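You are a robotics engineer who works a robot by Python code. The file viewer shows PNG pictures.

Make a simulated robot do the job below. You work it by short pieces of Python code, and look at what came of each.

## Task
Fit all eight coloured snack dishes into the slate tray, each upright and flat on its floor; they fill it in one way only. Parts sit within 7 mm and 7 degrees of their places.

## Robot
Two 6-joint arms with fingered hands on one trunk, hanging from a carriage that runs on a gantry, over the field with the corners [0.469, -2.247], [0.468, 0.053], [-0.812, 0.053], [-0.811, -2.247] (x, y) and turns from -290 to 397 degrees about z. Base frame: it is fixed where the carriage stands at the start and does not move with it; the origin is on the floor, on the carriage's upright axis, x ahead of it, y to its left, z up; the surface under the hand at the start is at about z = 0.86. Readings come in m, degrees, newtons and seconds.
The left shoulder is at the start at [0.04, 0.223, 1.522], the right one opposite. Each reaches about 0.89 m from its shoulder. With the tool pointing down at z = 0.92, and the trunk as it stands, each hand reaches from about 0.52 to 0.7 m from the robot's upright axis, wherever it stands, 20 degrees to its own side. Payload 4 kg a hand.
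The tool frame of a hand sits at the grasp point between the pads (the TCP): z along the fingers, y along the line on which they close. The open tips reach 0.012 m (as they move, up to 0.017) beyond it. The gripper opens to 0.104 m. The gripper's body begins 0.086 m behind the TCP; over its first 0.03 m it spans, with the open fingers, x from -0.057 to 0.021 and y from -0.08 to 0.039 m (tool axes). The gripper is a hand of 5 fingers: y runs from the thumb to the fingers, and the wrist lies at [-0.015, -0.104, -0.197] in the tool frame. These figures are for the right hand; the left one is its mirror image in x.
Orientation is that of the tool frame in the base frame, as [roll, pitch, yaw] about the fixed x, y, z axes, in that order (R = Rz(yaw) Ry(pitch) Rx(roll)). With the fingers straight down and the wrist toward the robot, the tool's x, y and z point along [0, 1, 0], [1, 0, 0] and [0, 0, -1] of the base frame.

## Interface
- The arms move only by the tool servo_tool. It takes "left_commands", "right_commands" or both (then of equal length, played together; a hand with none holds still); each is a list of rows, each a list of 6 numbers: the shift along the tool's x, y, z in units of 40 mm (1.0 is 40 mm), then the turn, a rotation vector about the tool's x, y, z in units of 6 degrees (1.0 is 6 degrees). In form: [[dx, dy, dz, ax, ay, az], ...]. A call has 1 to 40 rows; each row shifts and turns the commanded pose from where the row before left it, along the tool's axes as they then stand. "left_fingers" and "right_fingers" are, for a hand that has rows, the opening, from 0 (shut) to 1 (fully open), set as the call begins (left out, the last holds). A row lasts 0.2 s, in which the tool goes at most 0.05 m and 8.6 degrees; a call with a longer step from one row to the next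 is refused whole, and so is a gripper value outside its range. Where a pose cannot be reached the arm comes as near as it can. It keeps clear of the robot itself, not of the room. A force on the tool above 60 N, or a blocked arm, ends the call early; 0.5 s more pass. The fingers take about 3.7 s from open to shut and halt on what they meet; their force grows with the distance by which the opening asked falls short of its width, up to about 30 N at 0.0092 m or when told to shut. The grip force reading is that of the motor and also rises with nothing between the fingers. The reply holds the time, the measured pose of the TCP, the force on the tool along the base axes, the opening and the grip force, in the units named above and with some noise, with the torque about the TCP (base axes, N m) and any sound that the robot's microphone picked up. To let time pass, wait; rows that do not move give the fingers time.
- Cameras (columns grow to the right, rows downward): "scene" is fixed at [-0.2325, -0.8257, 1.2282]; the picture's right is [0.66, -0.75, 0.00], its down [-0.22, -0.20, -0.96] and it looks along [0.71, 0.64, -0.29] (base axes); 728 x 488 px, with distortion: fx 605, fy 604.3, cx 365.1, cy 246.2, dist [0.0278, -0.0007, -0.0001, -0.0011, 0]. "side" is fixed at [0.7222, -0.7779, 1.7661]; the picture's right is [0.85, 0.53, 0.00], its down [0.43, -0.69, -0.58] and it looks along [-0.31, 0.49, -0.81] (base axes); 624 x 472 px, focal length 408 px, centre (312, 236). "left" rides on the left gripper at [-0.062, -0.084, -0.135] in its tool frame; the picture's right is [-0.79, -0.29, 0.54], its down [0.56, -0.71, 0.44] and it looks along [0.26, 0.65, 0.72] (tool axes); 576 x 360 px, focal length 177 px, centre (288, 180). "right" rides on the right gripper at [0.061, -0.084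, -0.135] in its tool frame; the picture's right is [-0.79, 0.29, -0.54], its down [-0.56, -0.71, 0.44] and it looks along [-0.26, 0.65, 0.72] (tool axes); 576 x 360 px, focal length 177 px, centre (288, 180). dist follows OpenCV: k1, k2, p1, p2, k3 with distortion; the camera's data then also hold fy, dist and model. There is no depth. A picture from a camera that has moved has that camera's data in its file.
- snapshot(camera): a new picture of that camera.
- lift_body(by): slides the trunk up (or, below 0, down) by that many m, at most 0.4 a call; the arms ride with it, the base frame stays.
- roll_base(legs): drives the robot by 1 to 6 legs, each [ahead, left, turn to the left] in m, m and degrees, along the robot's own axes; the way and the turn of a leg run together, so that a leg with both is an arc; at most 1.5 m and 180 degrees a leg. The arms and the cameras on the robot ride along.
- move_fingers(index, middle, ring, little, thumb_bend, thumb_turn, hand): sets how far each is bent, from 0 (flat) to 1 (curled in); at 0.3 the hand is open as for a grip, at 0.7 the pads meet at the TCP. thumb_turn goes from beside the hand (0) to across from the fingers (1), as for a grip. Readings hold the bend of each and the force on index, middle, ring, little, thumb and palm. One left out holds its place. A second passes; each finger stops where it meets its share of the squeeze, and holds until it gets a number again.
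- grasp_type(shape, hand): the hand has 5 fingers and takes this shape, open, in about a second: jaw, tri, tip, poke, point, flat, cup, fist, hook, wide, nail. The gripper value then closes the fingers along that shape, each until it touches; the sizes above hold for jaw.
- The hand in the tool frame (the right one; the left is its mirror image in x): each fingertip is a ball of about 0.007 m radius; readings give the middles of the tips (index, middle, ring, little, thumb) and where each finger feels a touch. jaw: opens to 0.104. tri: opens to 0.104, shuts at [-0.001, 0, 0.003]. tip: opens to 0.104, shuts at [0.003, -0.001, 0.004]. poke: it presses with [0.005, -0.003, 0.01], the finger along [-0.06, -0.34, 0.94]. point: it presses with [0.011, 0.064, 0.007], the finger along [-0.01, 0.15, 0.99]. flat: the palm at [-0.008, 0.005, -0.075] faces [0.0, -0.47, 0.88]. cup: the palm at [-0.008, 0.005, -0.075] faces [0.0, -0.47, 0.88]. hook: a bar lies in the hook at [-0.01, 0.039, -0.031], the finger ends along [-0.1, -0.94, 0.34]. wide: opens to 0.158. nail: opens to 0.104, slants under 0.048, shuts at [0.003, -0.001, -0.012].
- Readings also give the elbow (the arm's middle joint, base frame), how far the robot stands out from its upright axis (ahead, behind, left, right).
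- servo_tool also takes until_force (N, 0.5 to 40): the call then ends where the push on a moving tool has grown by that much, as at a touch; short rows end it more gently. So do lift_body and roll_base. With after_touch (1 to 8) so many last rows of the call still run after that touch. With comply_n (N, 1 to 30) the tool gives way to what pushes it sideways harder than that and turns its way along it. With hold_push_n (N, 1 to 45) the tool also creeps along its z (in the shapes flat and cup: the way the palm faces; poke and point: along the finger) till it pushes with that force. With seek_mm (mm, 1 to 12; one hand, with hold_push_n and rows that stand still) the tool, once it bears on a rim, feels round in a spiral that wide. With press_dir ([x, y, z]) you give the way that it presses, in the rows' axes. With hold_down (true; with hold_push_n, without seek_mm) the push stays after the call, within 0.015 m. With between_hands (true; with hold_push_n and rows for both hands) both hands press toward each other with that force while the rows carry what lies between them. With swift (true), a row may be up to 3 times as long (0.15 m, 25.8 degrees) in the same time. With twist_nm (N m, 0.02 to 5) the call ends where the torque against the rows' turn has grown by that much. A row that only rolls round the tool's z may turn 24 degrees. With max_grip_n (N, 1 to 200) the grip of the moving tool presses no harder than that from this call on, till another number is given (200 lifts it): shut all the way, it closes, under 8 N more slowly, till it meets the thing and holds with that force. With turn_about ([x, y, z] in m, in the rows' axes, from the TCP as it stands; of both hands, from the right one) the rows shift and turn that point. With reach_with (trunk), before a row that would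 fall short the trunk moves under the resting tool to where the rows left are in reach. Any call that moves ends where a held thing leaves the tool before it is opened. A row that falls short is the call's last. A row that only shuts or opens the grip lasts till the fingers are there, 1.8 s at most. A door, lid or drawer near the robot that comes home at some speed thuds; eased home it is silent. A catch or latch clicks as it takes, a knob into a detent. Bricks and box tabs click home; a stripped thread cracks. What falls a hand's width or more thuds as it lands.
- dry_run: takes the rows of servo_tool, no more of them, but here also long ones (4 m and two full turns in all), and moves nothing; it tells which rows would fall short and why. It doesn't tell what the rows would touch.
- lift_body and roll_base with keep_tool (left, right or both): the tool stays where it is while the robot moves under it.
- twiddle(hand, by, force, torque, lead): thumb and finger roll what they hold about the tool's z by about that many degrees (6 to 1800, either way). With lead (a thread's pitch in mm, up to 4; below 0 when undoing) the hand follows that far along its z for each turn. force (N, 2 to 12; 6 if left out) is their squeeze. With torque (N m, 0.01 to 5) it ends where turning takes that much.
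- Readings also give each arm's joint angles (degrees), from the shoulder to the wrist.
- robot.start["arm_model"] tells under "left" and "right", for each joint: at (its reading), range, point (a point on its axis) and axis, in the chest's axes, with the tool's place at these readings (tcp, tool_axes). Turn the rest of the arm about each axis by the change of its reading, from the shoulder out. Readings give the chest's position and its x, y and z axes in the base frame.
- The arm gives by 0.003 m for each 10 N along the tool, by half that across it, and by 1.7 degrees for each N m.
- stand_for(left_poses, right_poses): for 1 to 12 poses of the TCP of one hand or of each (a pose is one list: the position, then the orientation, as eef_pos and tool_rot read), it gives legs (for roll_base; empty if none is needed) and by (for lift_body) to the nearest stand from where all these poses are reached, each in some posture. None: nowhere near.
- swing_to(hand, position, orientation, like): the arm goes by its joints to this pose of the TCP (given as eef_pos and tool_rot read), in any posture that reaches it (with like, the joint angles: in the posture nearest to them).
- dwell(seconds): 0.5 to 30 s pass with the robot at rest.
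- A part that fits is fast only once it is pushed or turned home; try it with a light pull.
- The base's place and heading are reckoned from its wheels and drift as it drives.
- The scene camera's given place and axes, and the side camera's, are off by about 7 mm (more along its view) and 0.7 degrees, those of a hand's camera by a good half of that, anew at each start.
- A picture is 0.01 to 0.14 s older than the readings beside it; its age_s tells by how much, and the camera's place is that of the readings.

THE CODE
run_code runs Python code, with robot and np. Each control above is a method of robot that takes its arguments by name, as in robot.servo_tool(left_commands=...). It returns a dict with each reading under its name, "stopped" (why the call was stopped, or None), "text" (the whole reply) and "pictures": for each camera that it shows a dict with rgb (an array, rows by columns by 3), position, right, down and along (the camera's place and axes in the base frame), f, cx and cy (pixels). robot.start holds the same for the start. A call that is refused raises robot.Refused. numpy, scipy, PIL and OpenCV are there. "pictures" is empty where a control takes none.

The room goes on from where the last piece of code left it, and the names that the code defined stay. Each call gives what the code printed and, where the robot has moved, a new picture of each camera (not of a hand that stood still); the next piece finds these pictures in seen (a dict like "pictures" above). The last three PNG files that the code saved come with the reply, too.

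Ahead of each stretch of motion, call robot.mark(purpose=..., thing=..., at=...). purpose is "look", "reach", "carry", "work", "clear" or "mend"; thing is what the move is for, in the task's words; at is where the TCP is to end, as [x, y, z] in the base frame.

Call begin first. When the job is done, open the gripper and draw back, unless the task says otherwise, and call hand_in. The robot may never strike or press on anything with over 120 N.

Request:
begin()

```text
The code runs in /workdir/runs/start0.
time_s: 0.0
left_eef_pos: [0.5936, 0.4256, 1.088]
left_tool_rot: [180.0, -0.1, 89.9]
left_wrist_force: [-0.4, 0.1, -0.2]
left_ft_torque: [0.0, -0.03, 0.01]
left_opening: 0.1035
left_gripper_force: 0.1
left_shape: jaw
left_bend: [0.3, 0.3, 0.3, 0.3, 0.3, 0.98]
left_finger forces: [0.1, 0.0, 0.0, 0.0, 0.1, 0.1]
left_fingertips: [[-0.0106, 0.0578, 0.0033], [0.0102, 0.0591, 0.0039], [0.0316, 0.059, -0.0005], [0.0556, 0.0538, -0.0179], [0.0003, -0.0593, 0.0024]]
left_joint angles: [21.5, 21.9, 0.0, 82.6, 22.8, -67.7, -2.9]
left_elbow: [0.1825, 0.3517, 1.2366]
right_eef_pos: [0.3296, -0.4013, 1.0879]
right_tool_rot: [-180.0, 0.0, 90.2]
right_wrist_force: [-0.3, 0.5, -0.1]
right_ft_torque: [0.01, 0.01, -0.01]
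right_opening: 0.1037
right_gripper_force: 0.0
right_shape: jaw
right_bend: [0.3, 0.3, 0.3, 0.3, 0.3, 0.98]
right_finger forces: [0.0, 0.0, 0.1, 0.0, 0.1, 0.0]
right_fingertips: [[0.011, 0.058, 0.0028], [-0.01, 0.0586, 0.004], [-0.0313, 0.0595, 0.0006], [-0.0546, 0.0548, -0.0181], [0.0004, -0.0593, 0.0023]]
right_joint angles: [-45.7, 61.8, 0.0, 128.0, 9.8, -41.9, 54.3]
right_elbow: [-0.0546, -0.526, 1.3859]
trunk travel left (down, up): [-0.695, 0.105]
robot x, y, heading: [0.0001, 0.0001, -0.1]
stands out: [0.668, 0.129, 0.487, 0.608]
chest position: [0.0003, 0.0005, 1.5222]
chest axes: [[1.0, 0.0, 0.0], [0.0, 1.0, 0.0], [0.0, 0.0, 1.0]]
at 0 s; pictures: scene, right, left, side
```

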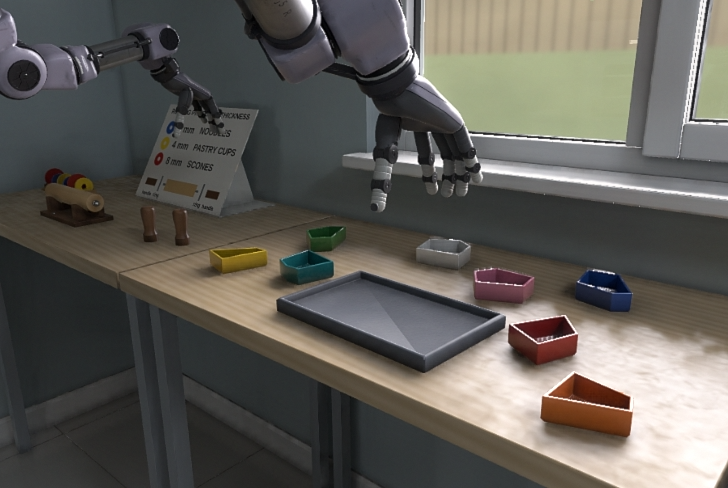

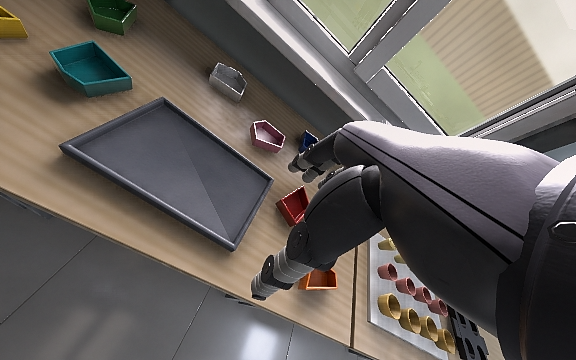

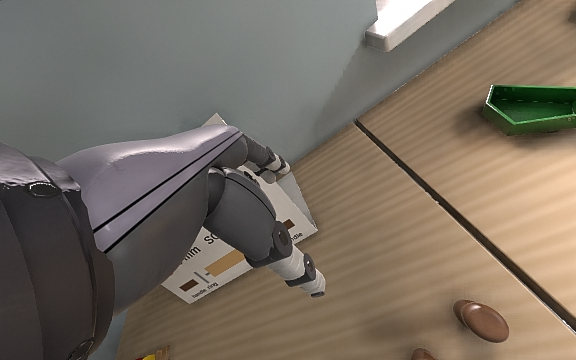

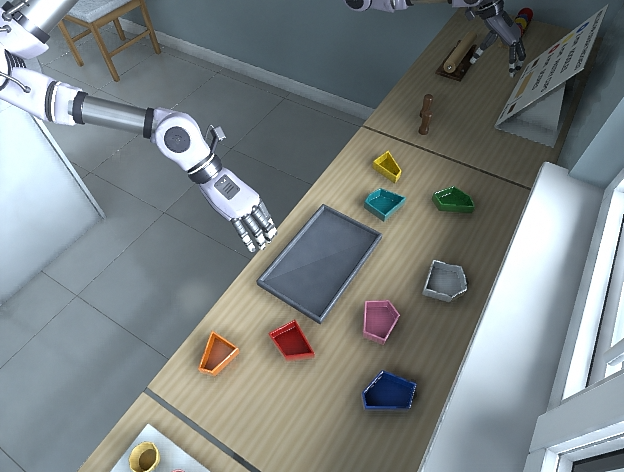

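```python
import numpy as np, cv2, os
from PIL import Image
print(os.getcwd(), os.listdir('.'))
S=robot.start
print(S.keys())
for k,p in S['pictures'].items():
    print(k,{a:(b if a!='rgb' else b.shape) for a,b in p.items()})
print(S['arm_model'])
P0=S['pictures']
def up(p,box,s,name):
    im=p['rgb'] if isinstance(p,dict) else p
    x0,y0,x1,y1=box
    c=cv2.resize(im[y0:y1,x0:x1],None,fx=s,fy=s,interpolation=cv2.INTER_CUBIC)
    Image.fromarray(c).save(name)
up(P0['side'],(180,130,500,430),4,'a.png')
up(P0['scene'],(190,210,660,450),3,'b.png')
up(P0['right'],(0,0,360,310),4,'c.png')
```

```text
/workdir/runs/start0 ['now.json', '.link', '.new', '.mark', '.shown', 'printed.txt', 'pics']
dict_keys(['stopped', 'text', 'time_s', 'left_eef_pos', 'left_tool_rot', 'left_wrist_force', 'left_ft_torque', 'left_opening', 'left_gripper_force', 'left_shape', 'left_bend', 'left_finger forces', 'left_fingertips', 'left_joint angles', 'left_elbow', 'right_eef_pos', 'right_tool_rot', 'right_wrist_force', 'right_ft_torque', 'right_opening', 'right_gripper_force', 'right_shape', 'right_bend', 'right_finger forces', 'right_fingertips', 'right_joint angles', 'right_elbow', 'trunk travel left (down, up)', 'robot x, y, heading', 'stands out', 'chest position', 'chest axes', 'pictures', 'arm_model'])
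scene {'position': array([-0.2325, -0.8257,  1.2282]), 'right': array([ 0.6644, -0.7474,  0.    ]), 'down': array([-0.2199, -0.1954, -0.9557]), 'along': array([ 0.7143,  0.635 , -0.2942]), 'f': 605.0, 'cx': 365.1, 'cy': 246.2, 'fy': 604.3, 'dist': array([ 0.0278, -0.0007, -0.0001, -0.0011,  0.    ]), 'model': 'radial', 'age_s': 0.029, 'rgb': (488, 728, 3)}
right {'position': array([ 0.2449, -0.3398,  1.2234]), 'right': array([ 0.2893, -0.7886,  0.5427]), 'down': array([-0.7055, -0.5588, -0.4359]), 'along': array([ 0.647 , -0.2567, -0.7179]), 'f': 177.0, 'cx': 288.0, 'cy': 180.0, 'age_s': 0.049, 'rgb': (360, 576, 3)}
left {'position': array([0.5097, 0.3638, 1.2224]), 'right': array([-0.2877, -0.7895, -0.5421]), 'down': array([-0.7052,  0.5576, -0.4379]), 'along': array([ 0.648 ,  0.2564, -0.7172]), 'f': 177.0, 'cx': 288.0, 'cy': 180.0, 'age_s': 0.026, 'rgb': (360, 576, 3)}
side {'position': array([ 0.7222, -0.7779,  1.7661]), 'right': array([0.8491, 0.5283, 0.    ]), 'down': array([ 0.4299, -0.6909, -0.5812]), 'along': array([-0.307 ,  0.4935, -0.8138]), 'f': 408.3, 'cx': 312.0, 'cy': 236.0, 'age_s': 0.051, 'rgb': (472, 624, 3)}
{'left': {'at': [21.53, 21.88, 0.0, 82.59, 22.83, -67.65, -2.92], 'range': [[-66.0, 170.0], [-23.0, 147.0], [0.0, 0.0], [2.0, 144.0], [-164.0, 164.0], [-115.0, 115.0], [-172.0, 172.0]], 'point': [[0.04, 0.1524, 0.0], [0.04, 0.223, 0.0], [0.0752, 0.2615, -0.0891], [0.1854, 0.3513, -0.2859], [0.2875, 0.3672, -0.2883], [0.4878, 0.4398, -0.2371], [0.521, 0.4398, -0.281]], 'axis': [[0.0, -1.0, 0.0], [0.9302, 0.0, 0.3671], [0.0, 0.0, 0.0], [0.1368, -0.9279, -0.3467], [-0.9663, -0.048, -0.2528], [0.0415, -0.9987, 0.031], [-0.6023, -0.0003, 0.7983]], 'slides': [False, False, False, False, False, False, False], 'tcp': [0.5924, 0.4248, -0.4343], 'tool_axes':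 [[-0.0008, 1.0, -0.0003], [1.0, 0.0008, 0.0006], [0.0006, -0.0003, -1.0]]}, 'right': {'at': [-45.66, 61.78, 0.0, 128.02, 9.78, -41.86, 54.26], 'range': [[-66.0, 170.0], [-23.0, 147.0], [0.0, 0.0], [2.0, 144.0], [-164.0, 164.0], [-115.0, 115.0], [-172.0, 172.0]], 'point': [[0.04, -0.1523, 0.0], [0.04, -0.223, 0.0], [0.0051, -0.314, -0.0341], [-0.0552, -0.5262, -0.1354], [0.0248, -0.4936, -0.1921], [0.2247, -0.4161, -0.2372], [0.2578, -0.4161, -0.2811]], 'axis': [[0.0, -1.0, 0.0], [-0.6989, 0.0, 0.7152], [0.0, 0.0, 0.0], [0.6302, -0.4728, 0.6159], [0.7589, 0.5427, -0.3599], [0.6489, -0.5838, 0.4879], [0.6017, 0.0012, -0.7988]], 'slides': [False, False, False, False, False, False, False], 'tcp': [0.3291, -0.4009, -0.4345], 'tool_axes': [[-0.0009, 1.0, 0.0008], [1.0, 0.0009, -0.0002], [-0.0002, 0.0008, -1.0]]}}
at 0 s; pictures: a.png, b.png, c.png
```

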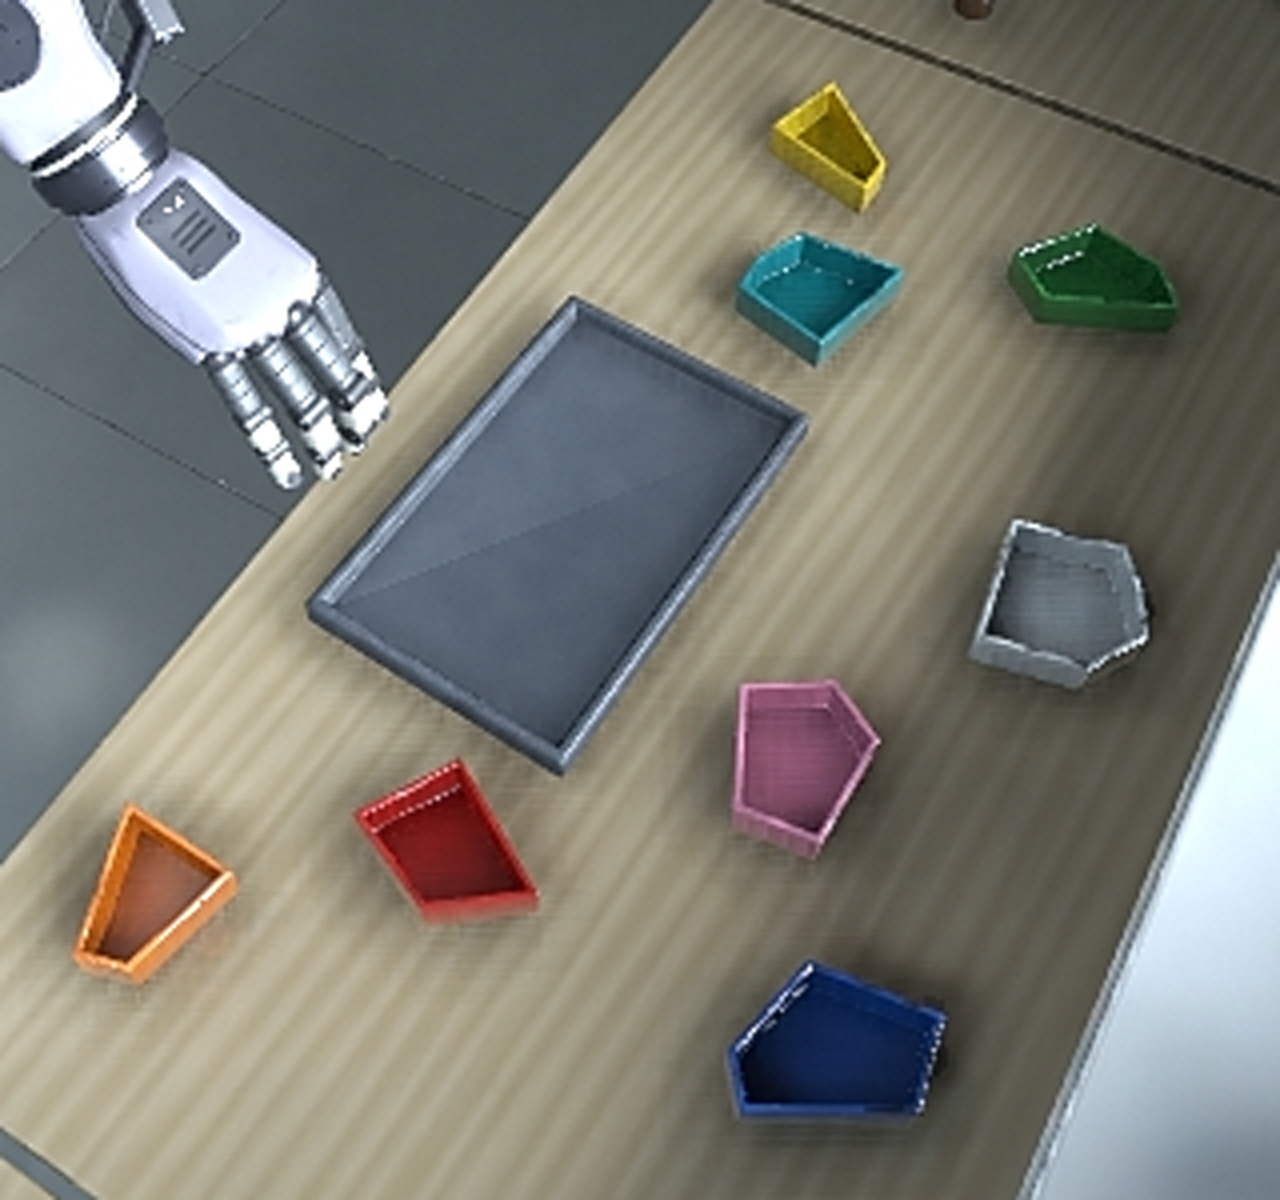

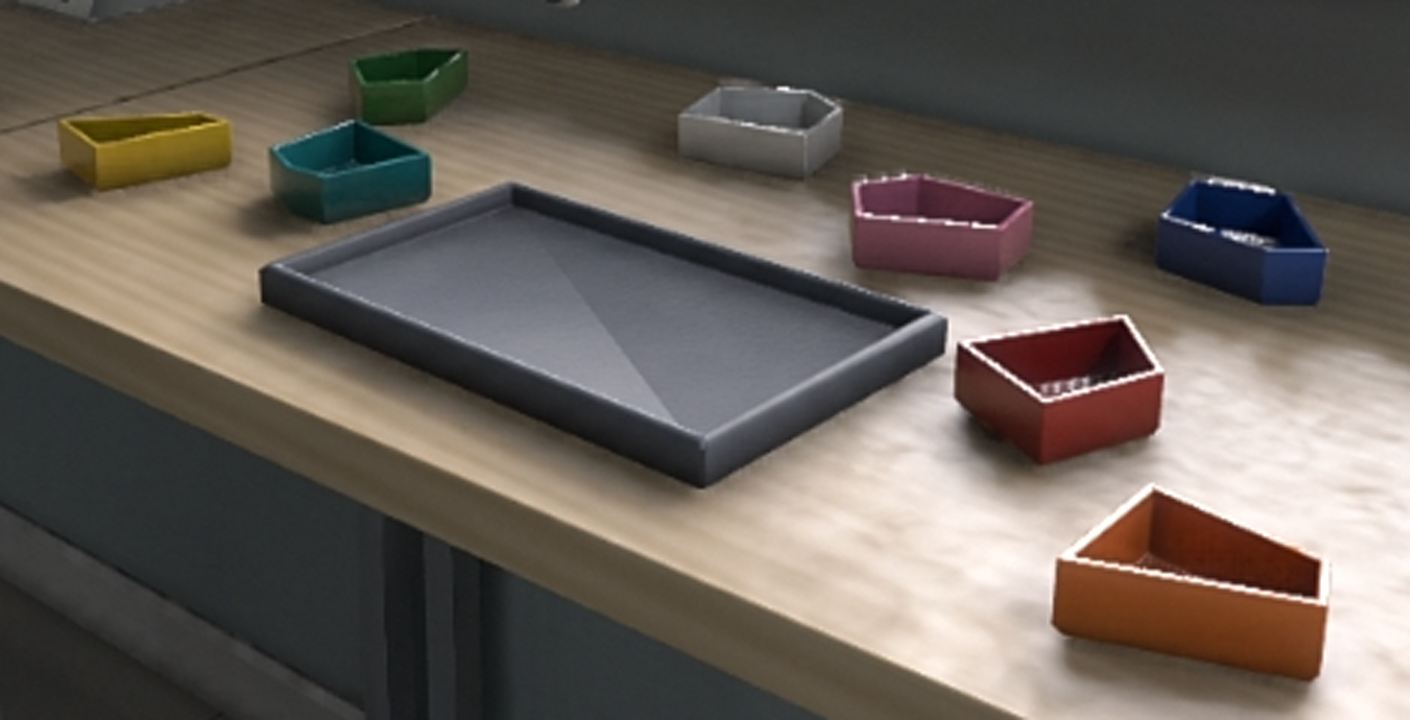

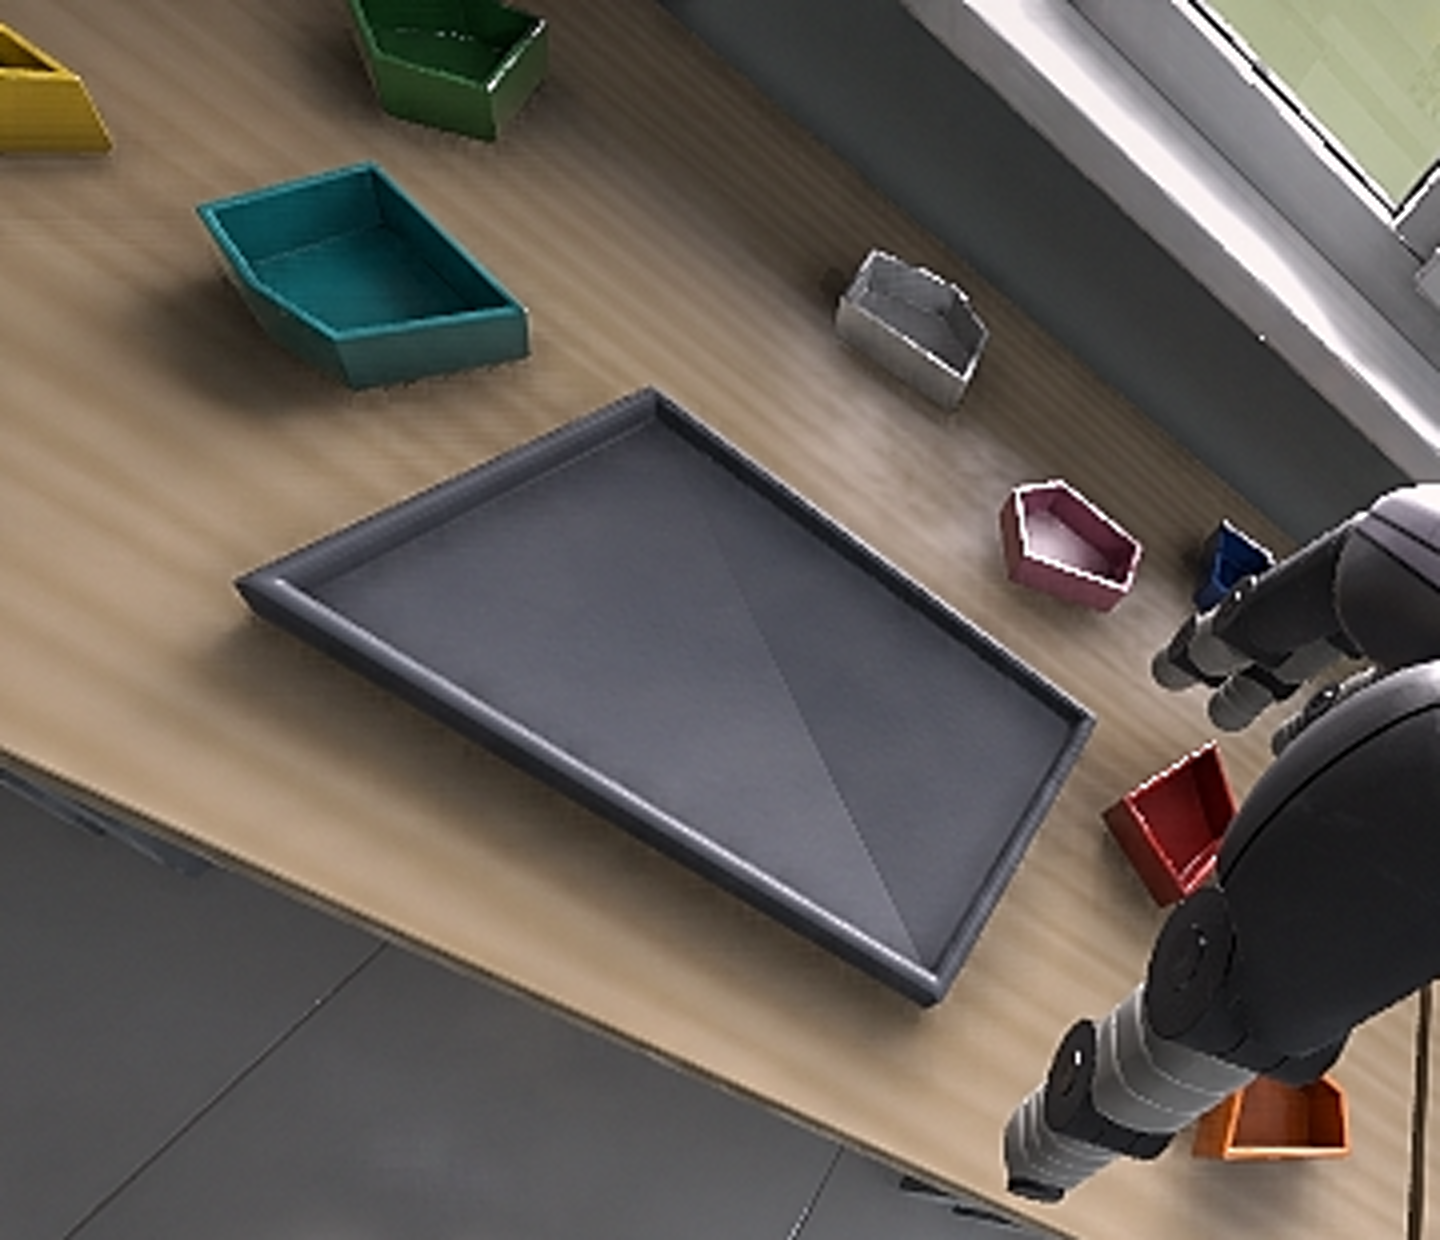

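```python
def snap(cam,n=6):
    acc=None;ps=[]
    for i in range(n):
        r=robot.snapshot(camera=cam)
        p=r['pictures'][cam]; ps.append(p)
        acc=p['rgb'].astype(float) if acc is None else acc+p['rgb']
    q=dict(p); q['rgb']=np.clip(acc/n+.5,0,255).astype(np.uint8)
    for k in ['position','right','down','along']:
        q[k]=np.mean([x[k] for x in ps],0)
    q['cam']=cam
    return q
A={c:snap(c,8) for c in ['side','scene','right','left']}
import pickle; pickle.dump(A,open('A.pkl','wb'))
def grid(p,box,s,step=10,gam=1.0):
    x0,y0,x1,y1=box
    im=p['rgb'][y0:y1,x0:x1]
    if gam!=1: im=(255*(im/255.)**gam).astype(np.uint8)
    c=cv2.resize(im,None,fx=s,fy=s,interpolation=cv2.INTER_CUBIC).copy()
    for x in range((x0//step+1)*step,x1,step):
        X=int((x-x0+.5)*s); cv2.line(c,(X,0),(X,8),(255,255,0),1); cv2.putText(c,str(x),(X-12,20),0,.4,(255,255,0),1)
    for y in range((y0//step+1)*step,y1,step):
        Y=int((y-y0+.5)*s); cv2.line(c,(0,Y),(8,Y),(255,255,0),1); cv2.putText(c,str(y),(10,Y+4),0,.4,(255,255,0),1)
    return c
cs={'yellow':(387,167),'teal':(385,204),'green':(453,200),'grey':(445,281),'pink':(381,322),'red':(292,340),'orange':(219,354),'blue':(389,390)}
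t=[grid(A['side'],(c[0]-32,c[1]-32,c[0]+32,c[1]+32),10,gam=.75) for c in cs.values()]
Image.fromarray(np.vstack([np.hstack(t[0:2]),np.hstack(t[2:4])])).save('a.png')
Image.fromarray(np.vstack([np.hstack(t[4:6]),np.hstack(t[6:8])])).save('b.png')
```

```text
at 0 s; pictures: a.png, b.png
```

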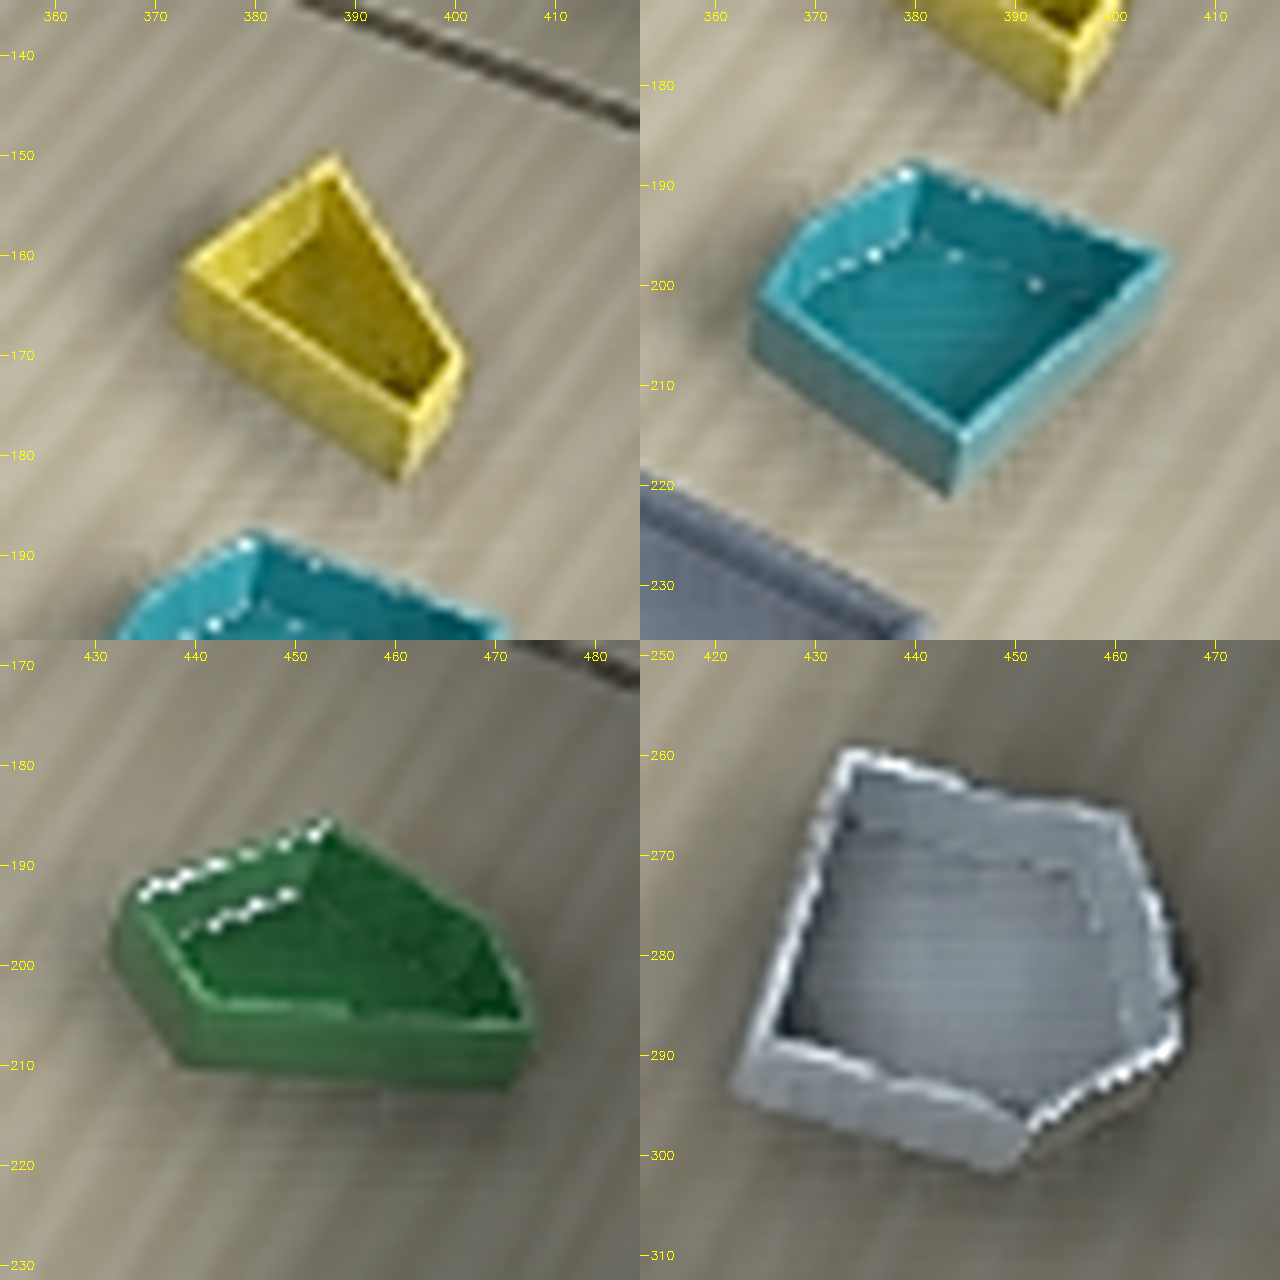

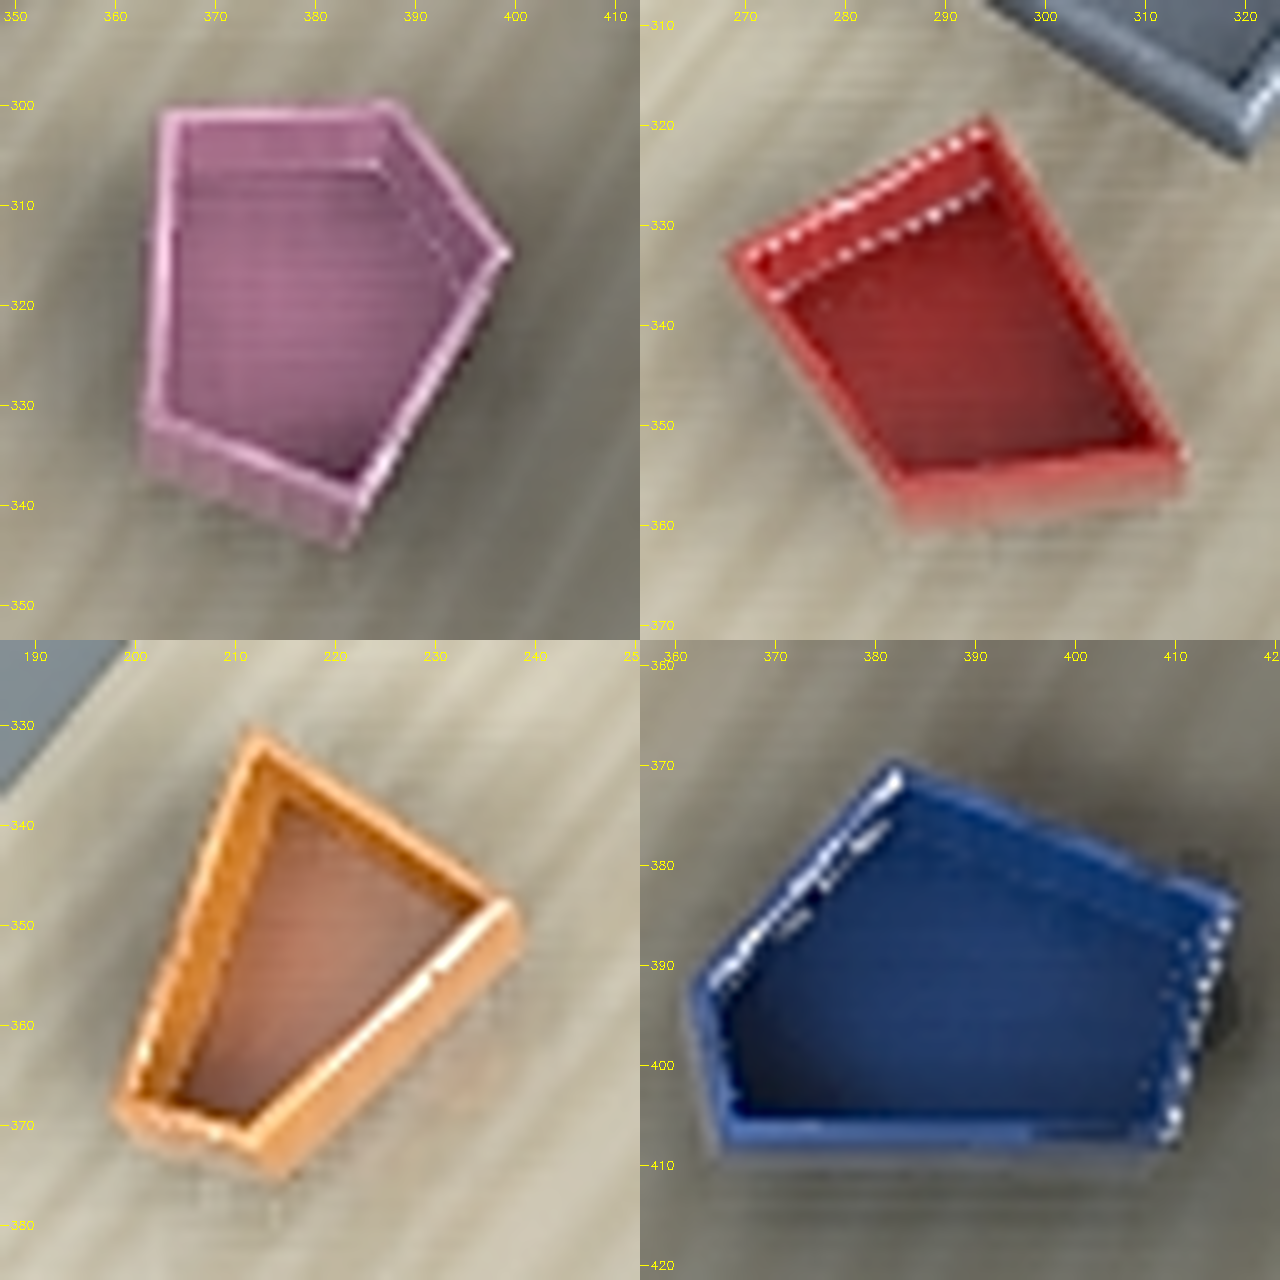

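```python
cs2={'yellow':(238,259),'teal':(307,267),'green':(326,238),'grey':(443,253),'pink':(504,285),'red':(543,339),'orange':(587,404),'blue':(604,290)}
t=[grid(A['scene'],(c[0]-50,c[1]-36,c[0]+50,c[1]+36),8,gam=.7) for c in cs2.values()]
Image.fromarray(np.vstack([np.hstack(t[0:2]),np.hstack(t[2:4])])).save('a.png')
Image.fromarray(np.vstack([np.hstack(t[4:6]),np.hstack(t[6:8])])).save('b.png')
Image.fromarray(grid(A['side'],(250,195,390,330),10,gam=.75)).save('c.png')
```

```text
at 0 s; pictures: a.png, b.png, c.png
```

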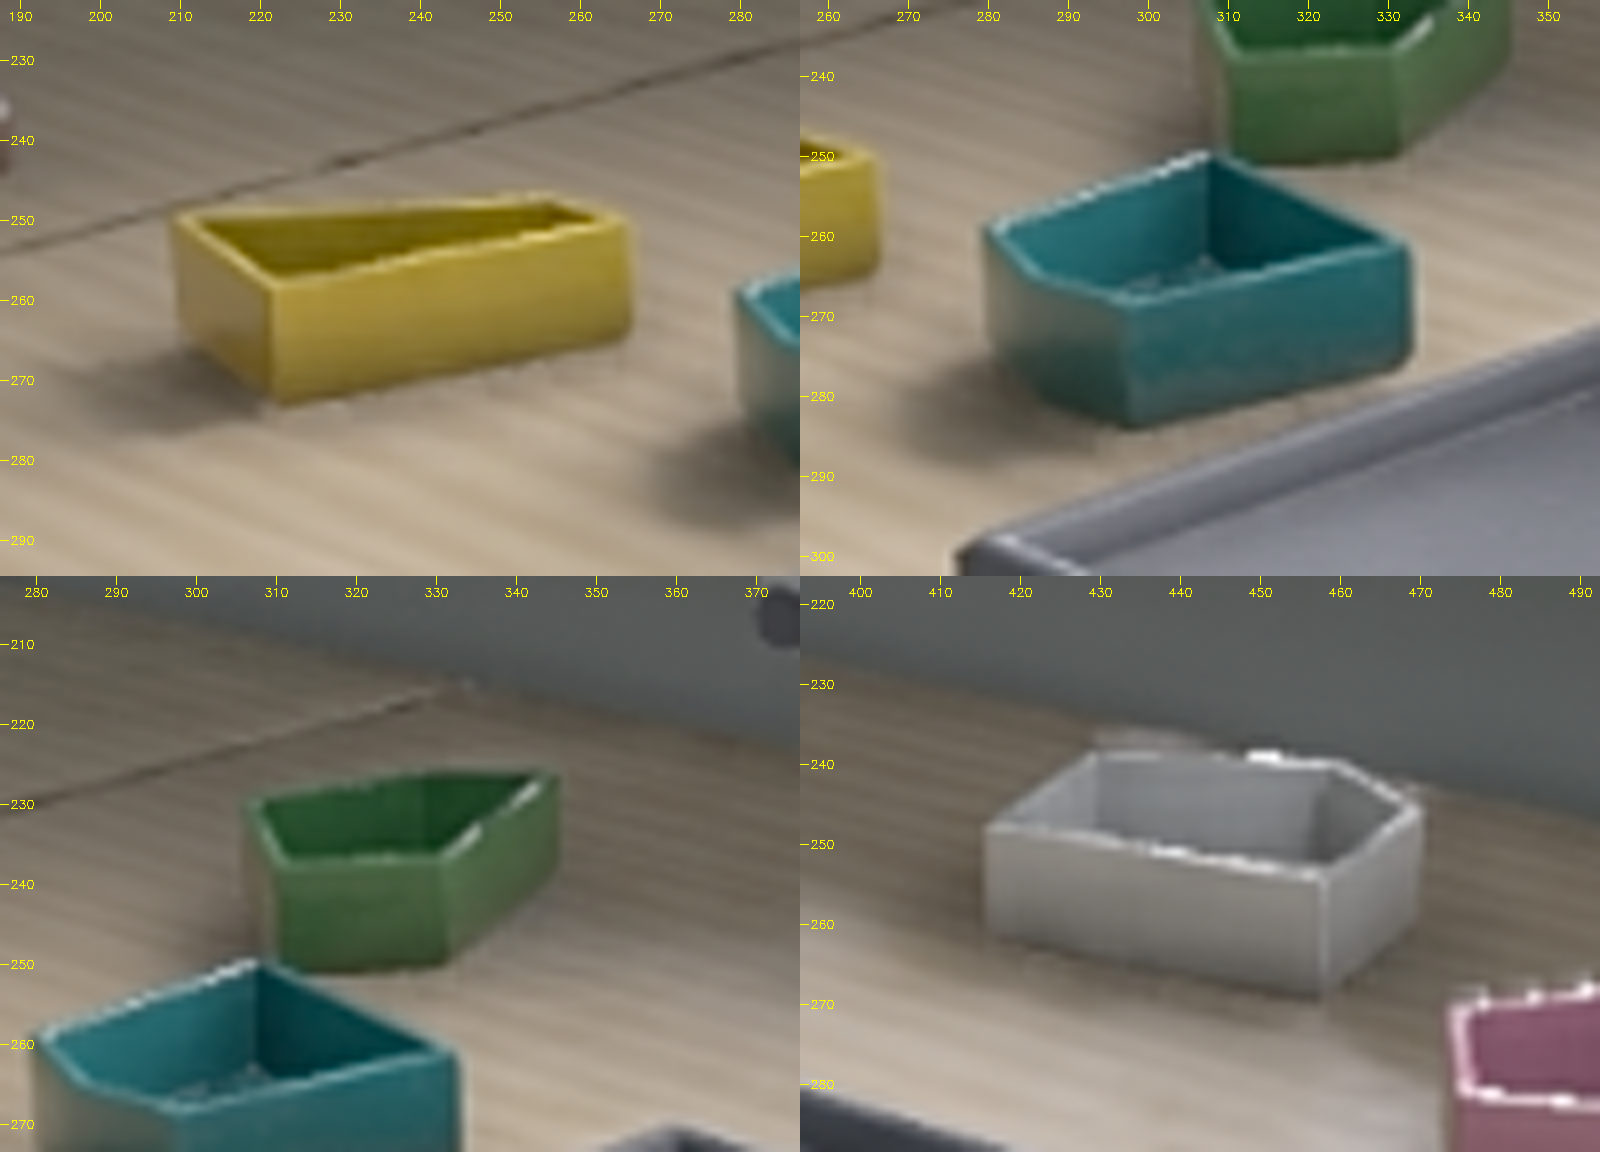

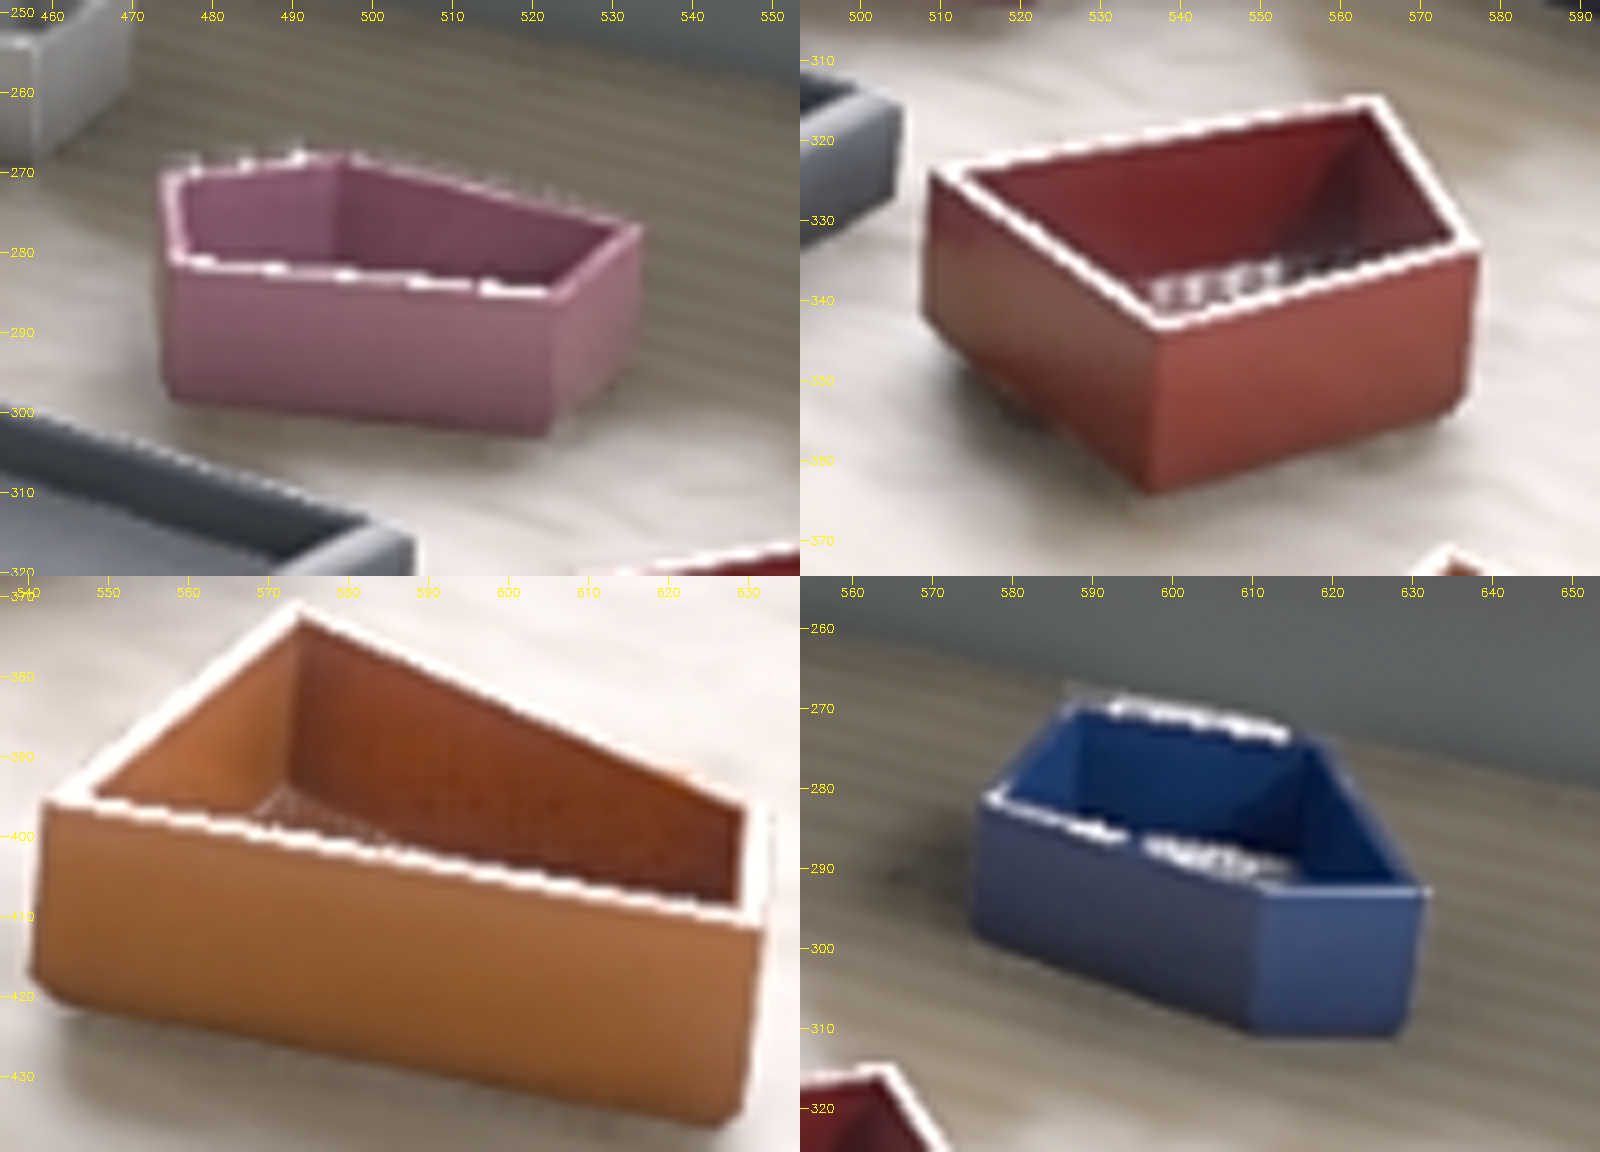

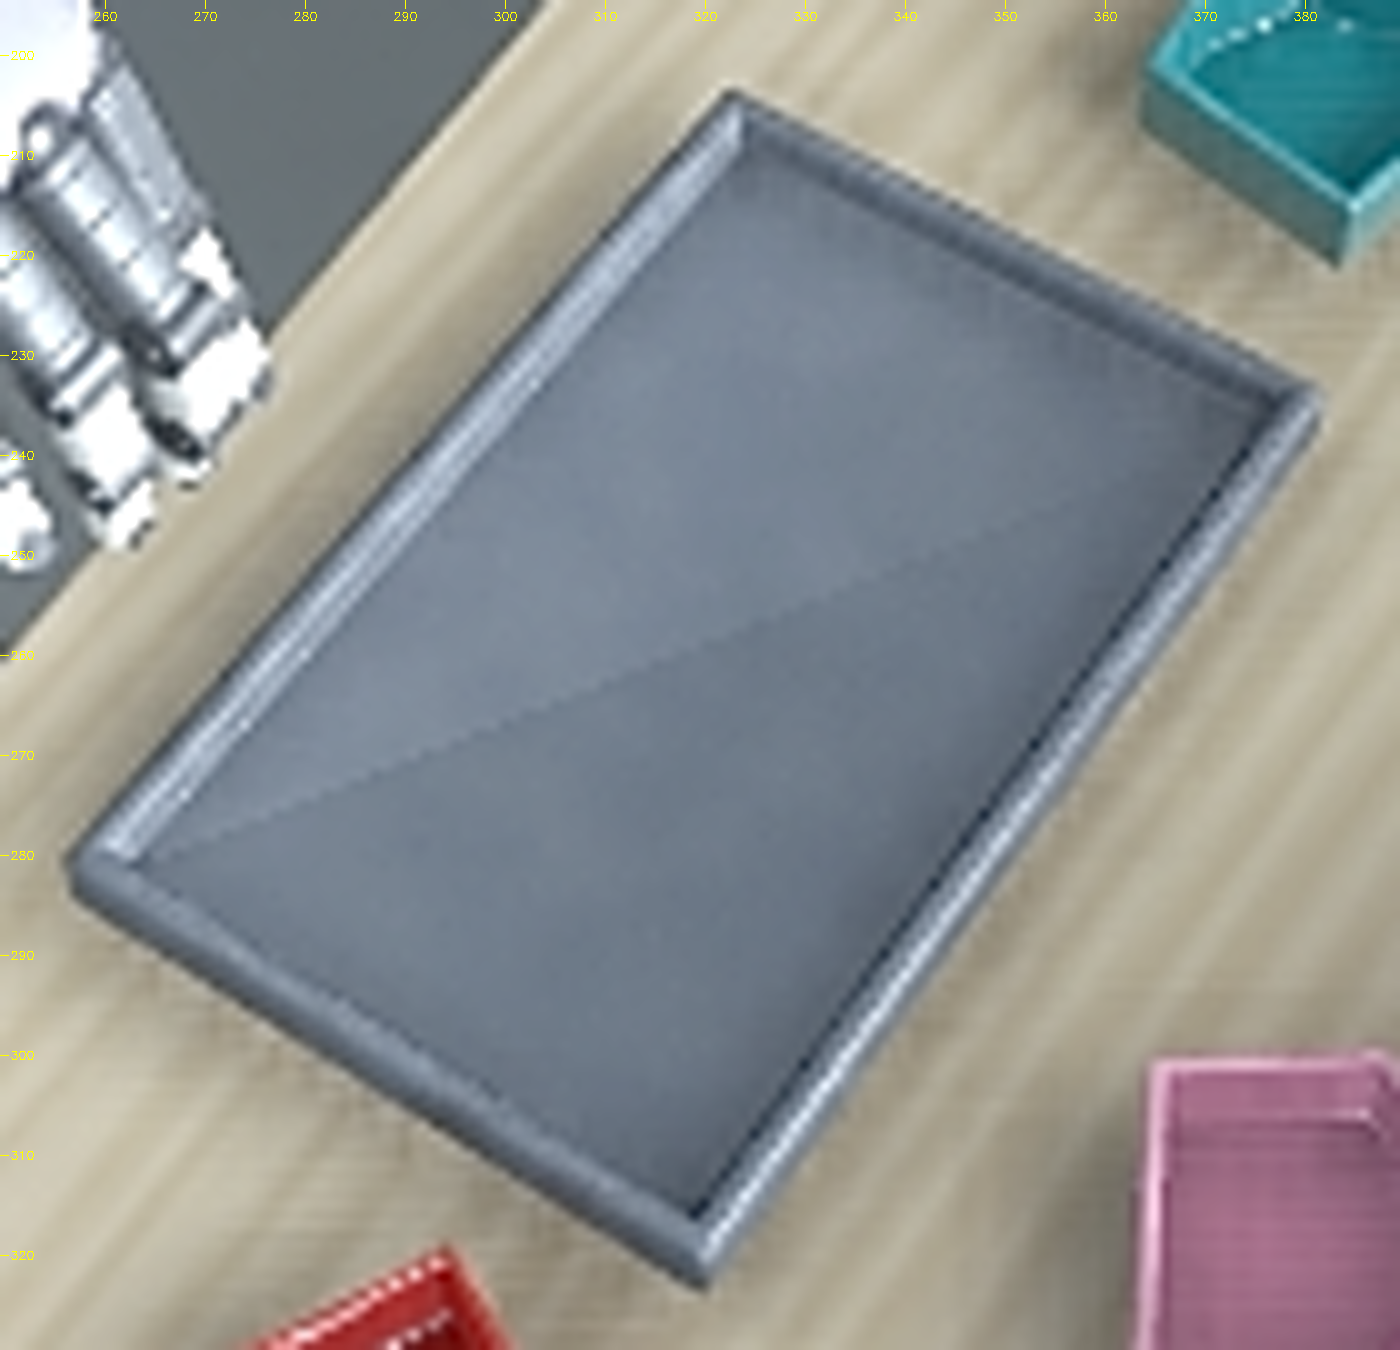

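```python
Image.fromarray(grid(A['scene'],(270,262,512,380),7,gam=.7)).save('a.png')
Image.fromarray(grid(A['right'],(40,30,290,260),6,gam=.7)).save('b.png')
t=[grid(A['scene'],(360,150,490,220),10,gam=.8),grid(A['side'],(190,190,320,260),10,gam=1.3)]
Image.fromarray(np.vstack(t)).save('c.png')
```

```text
at 0 s; pictures: a.png, b.png, c.png
```

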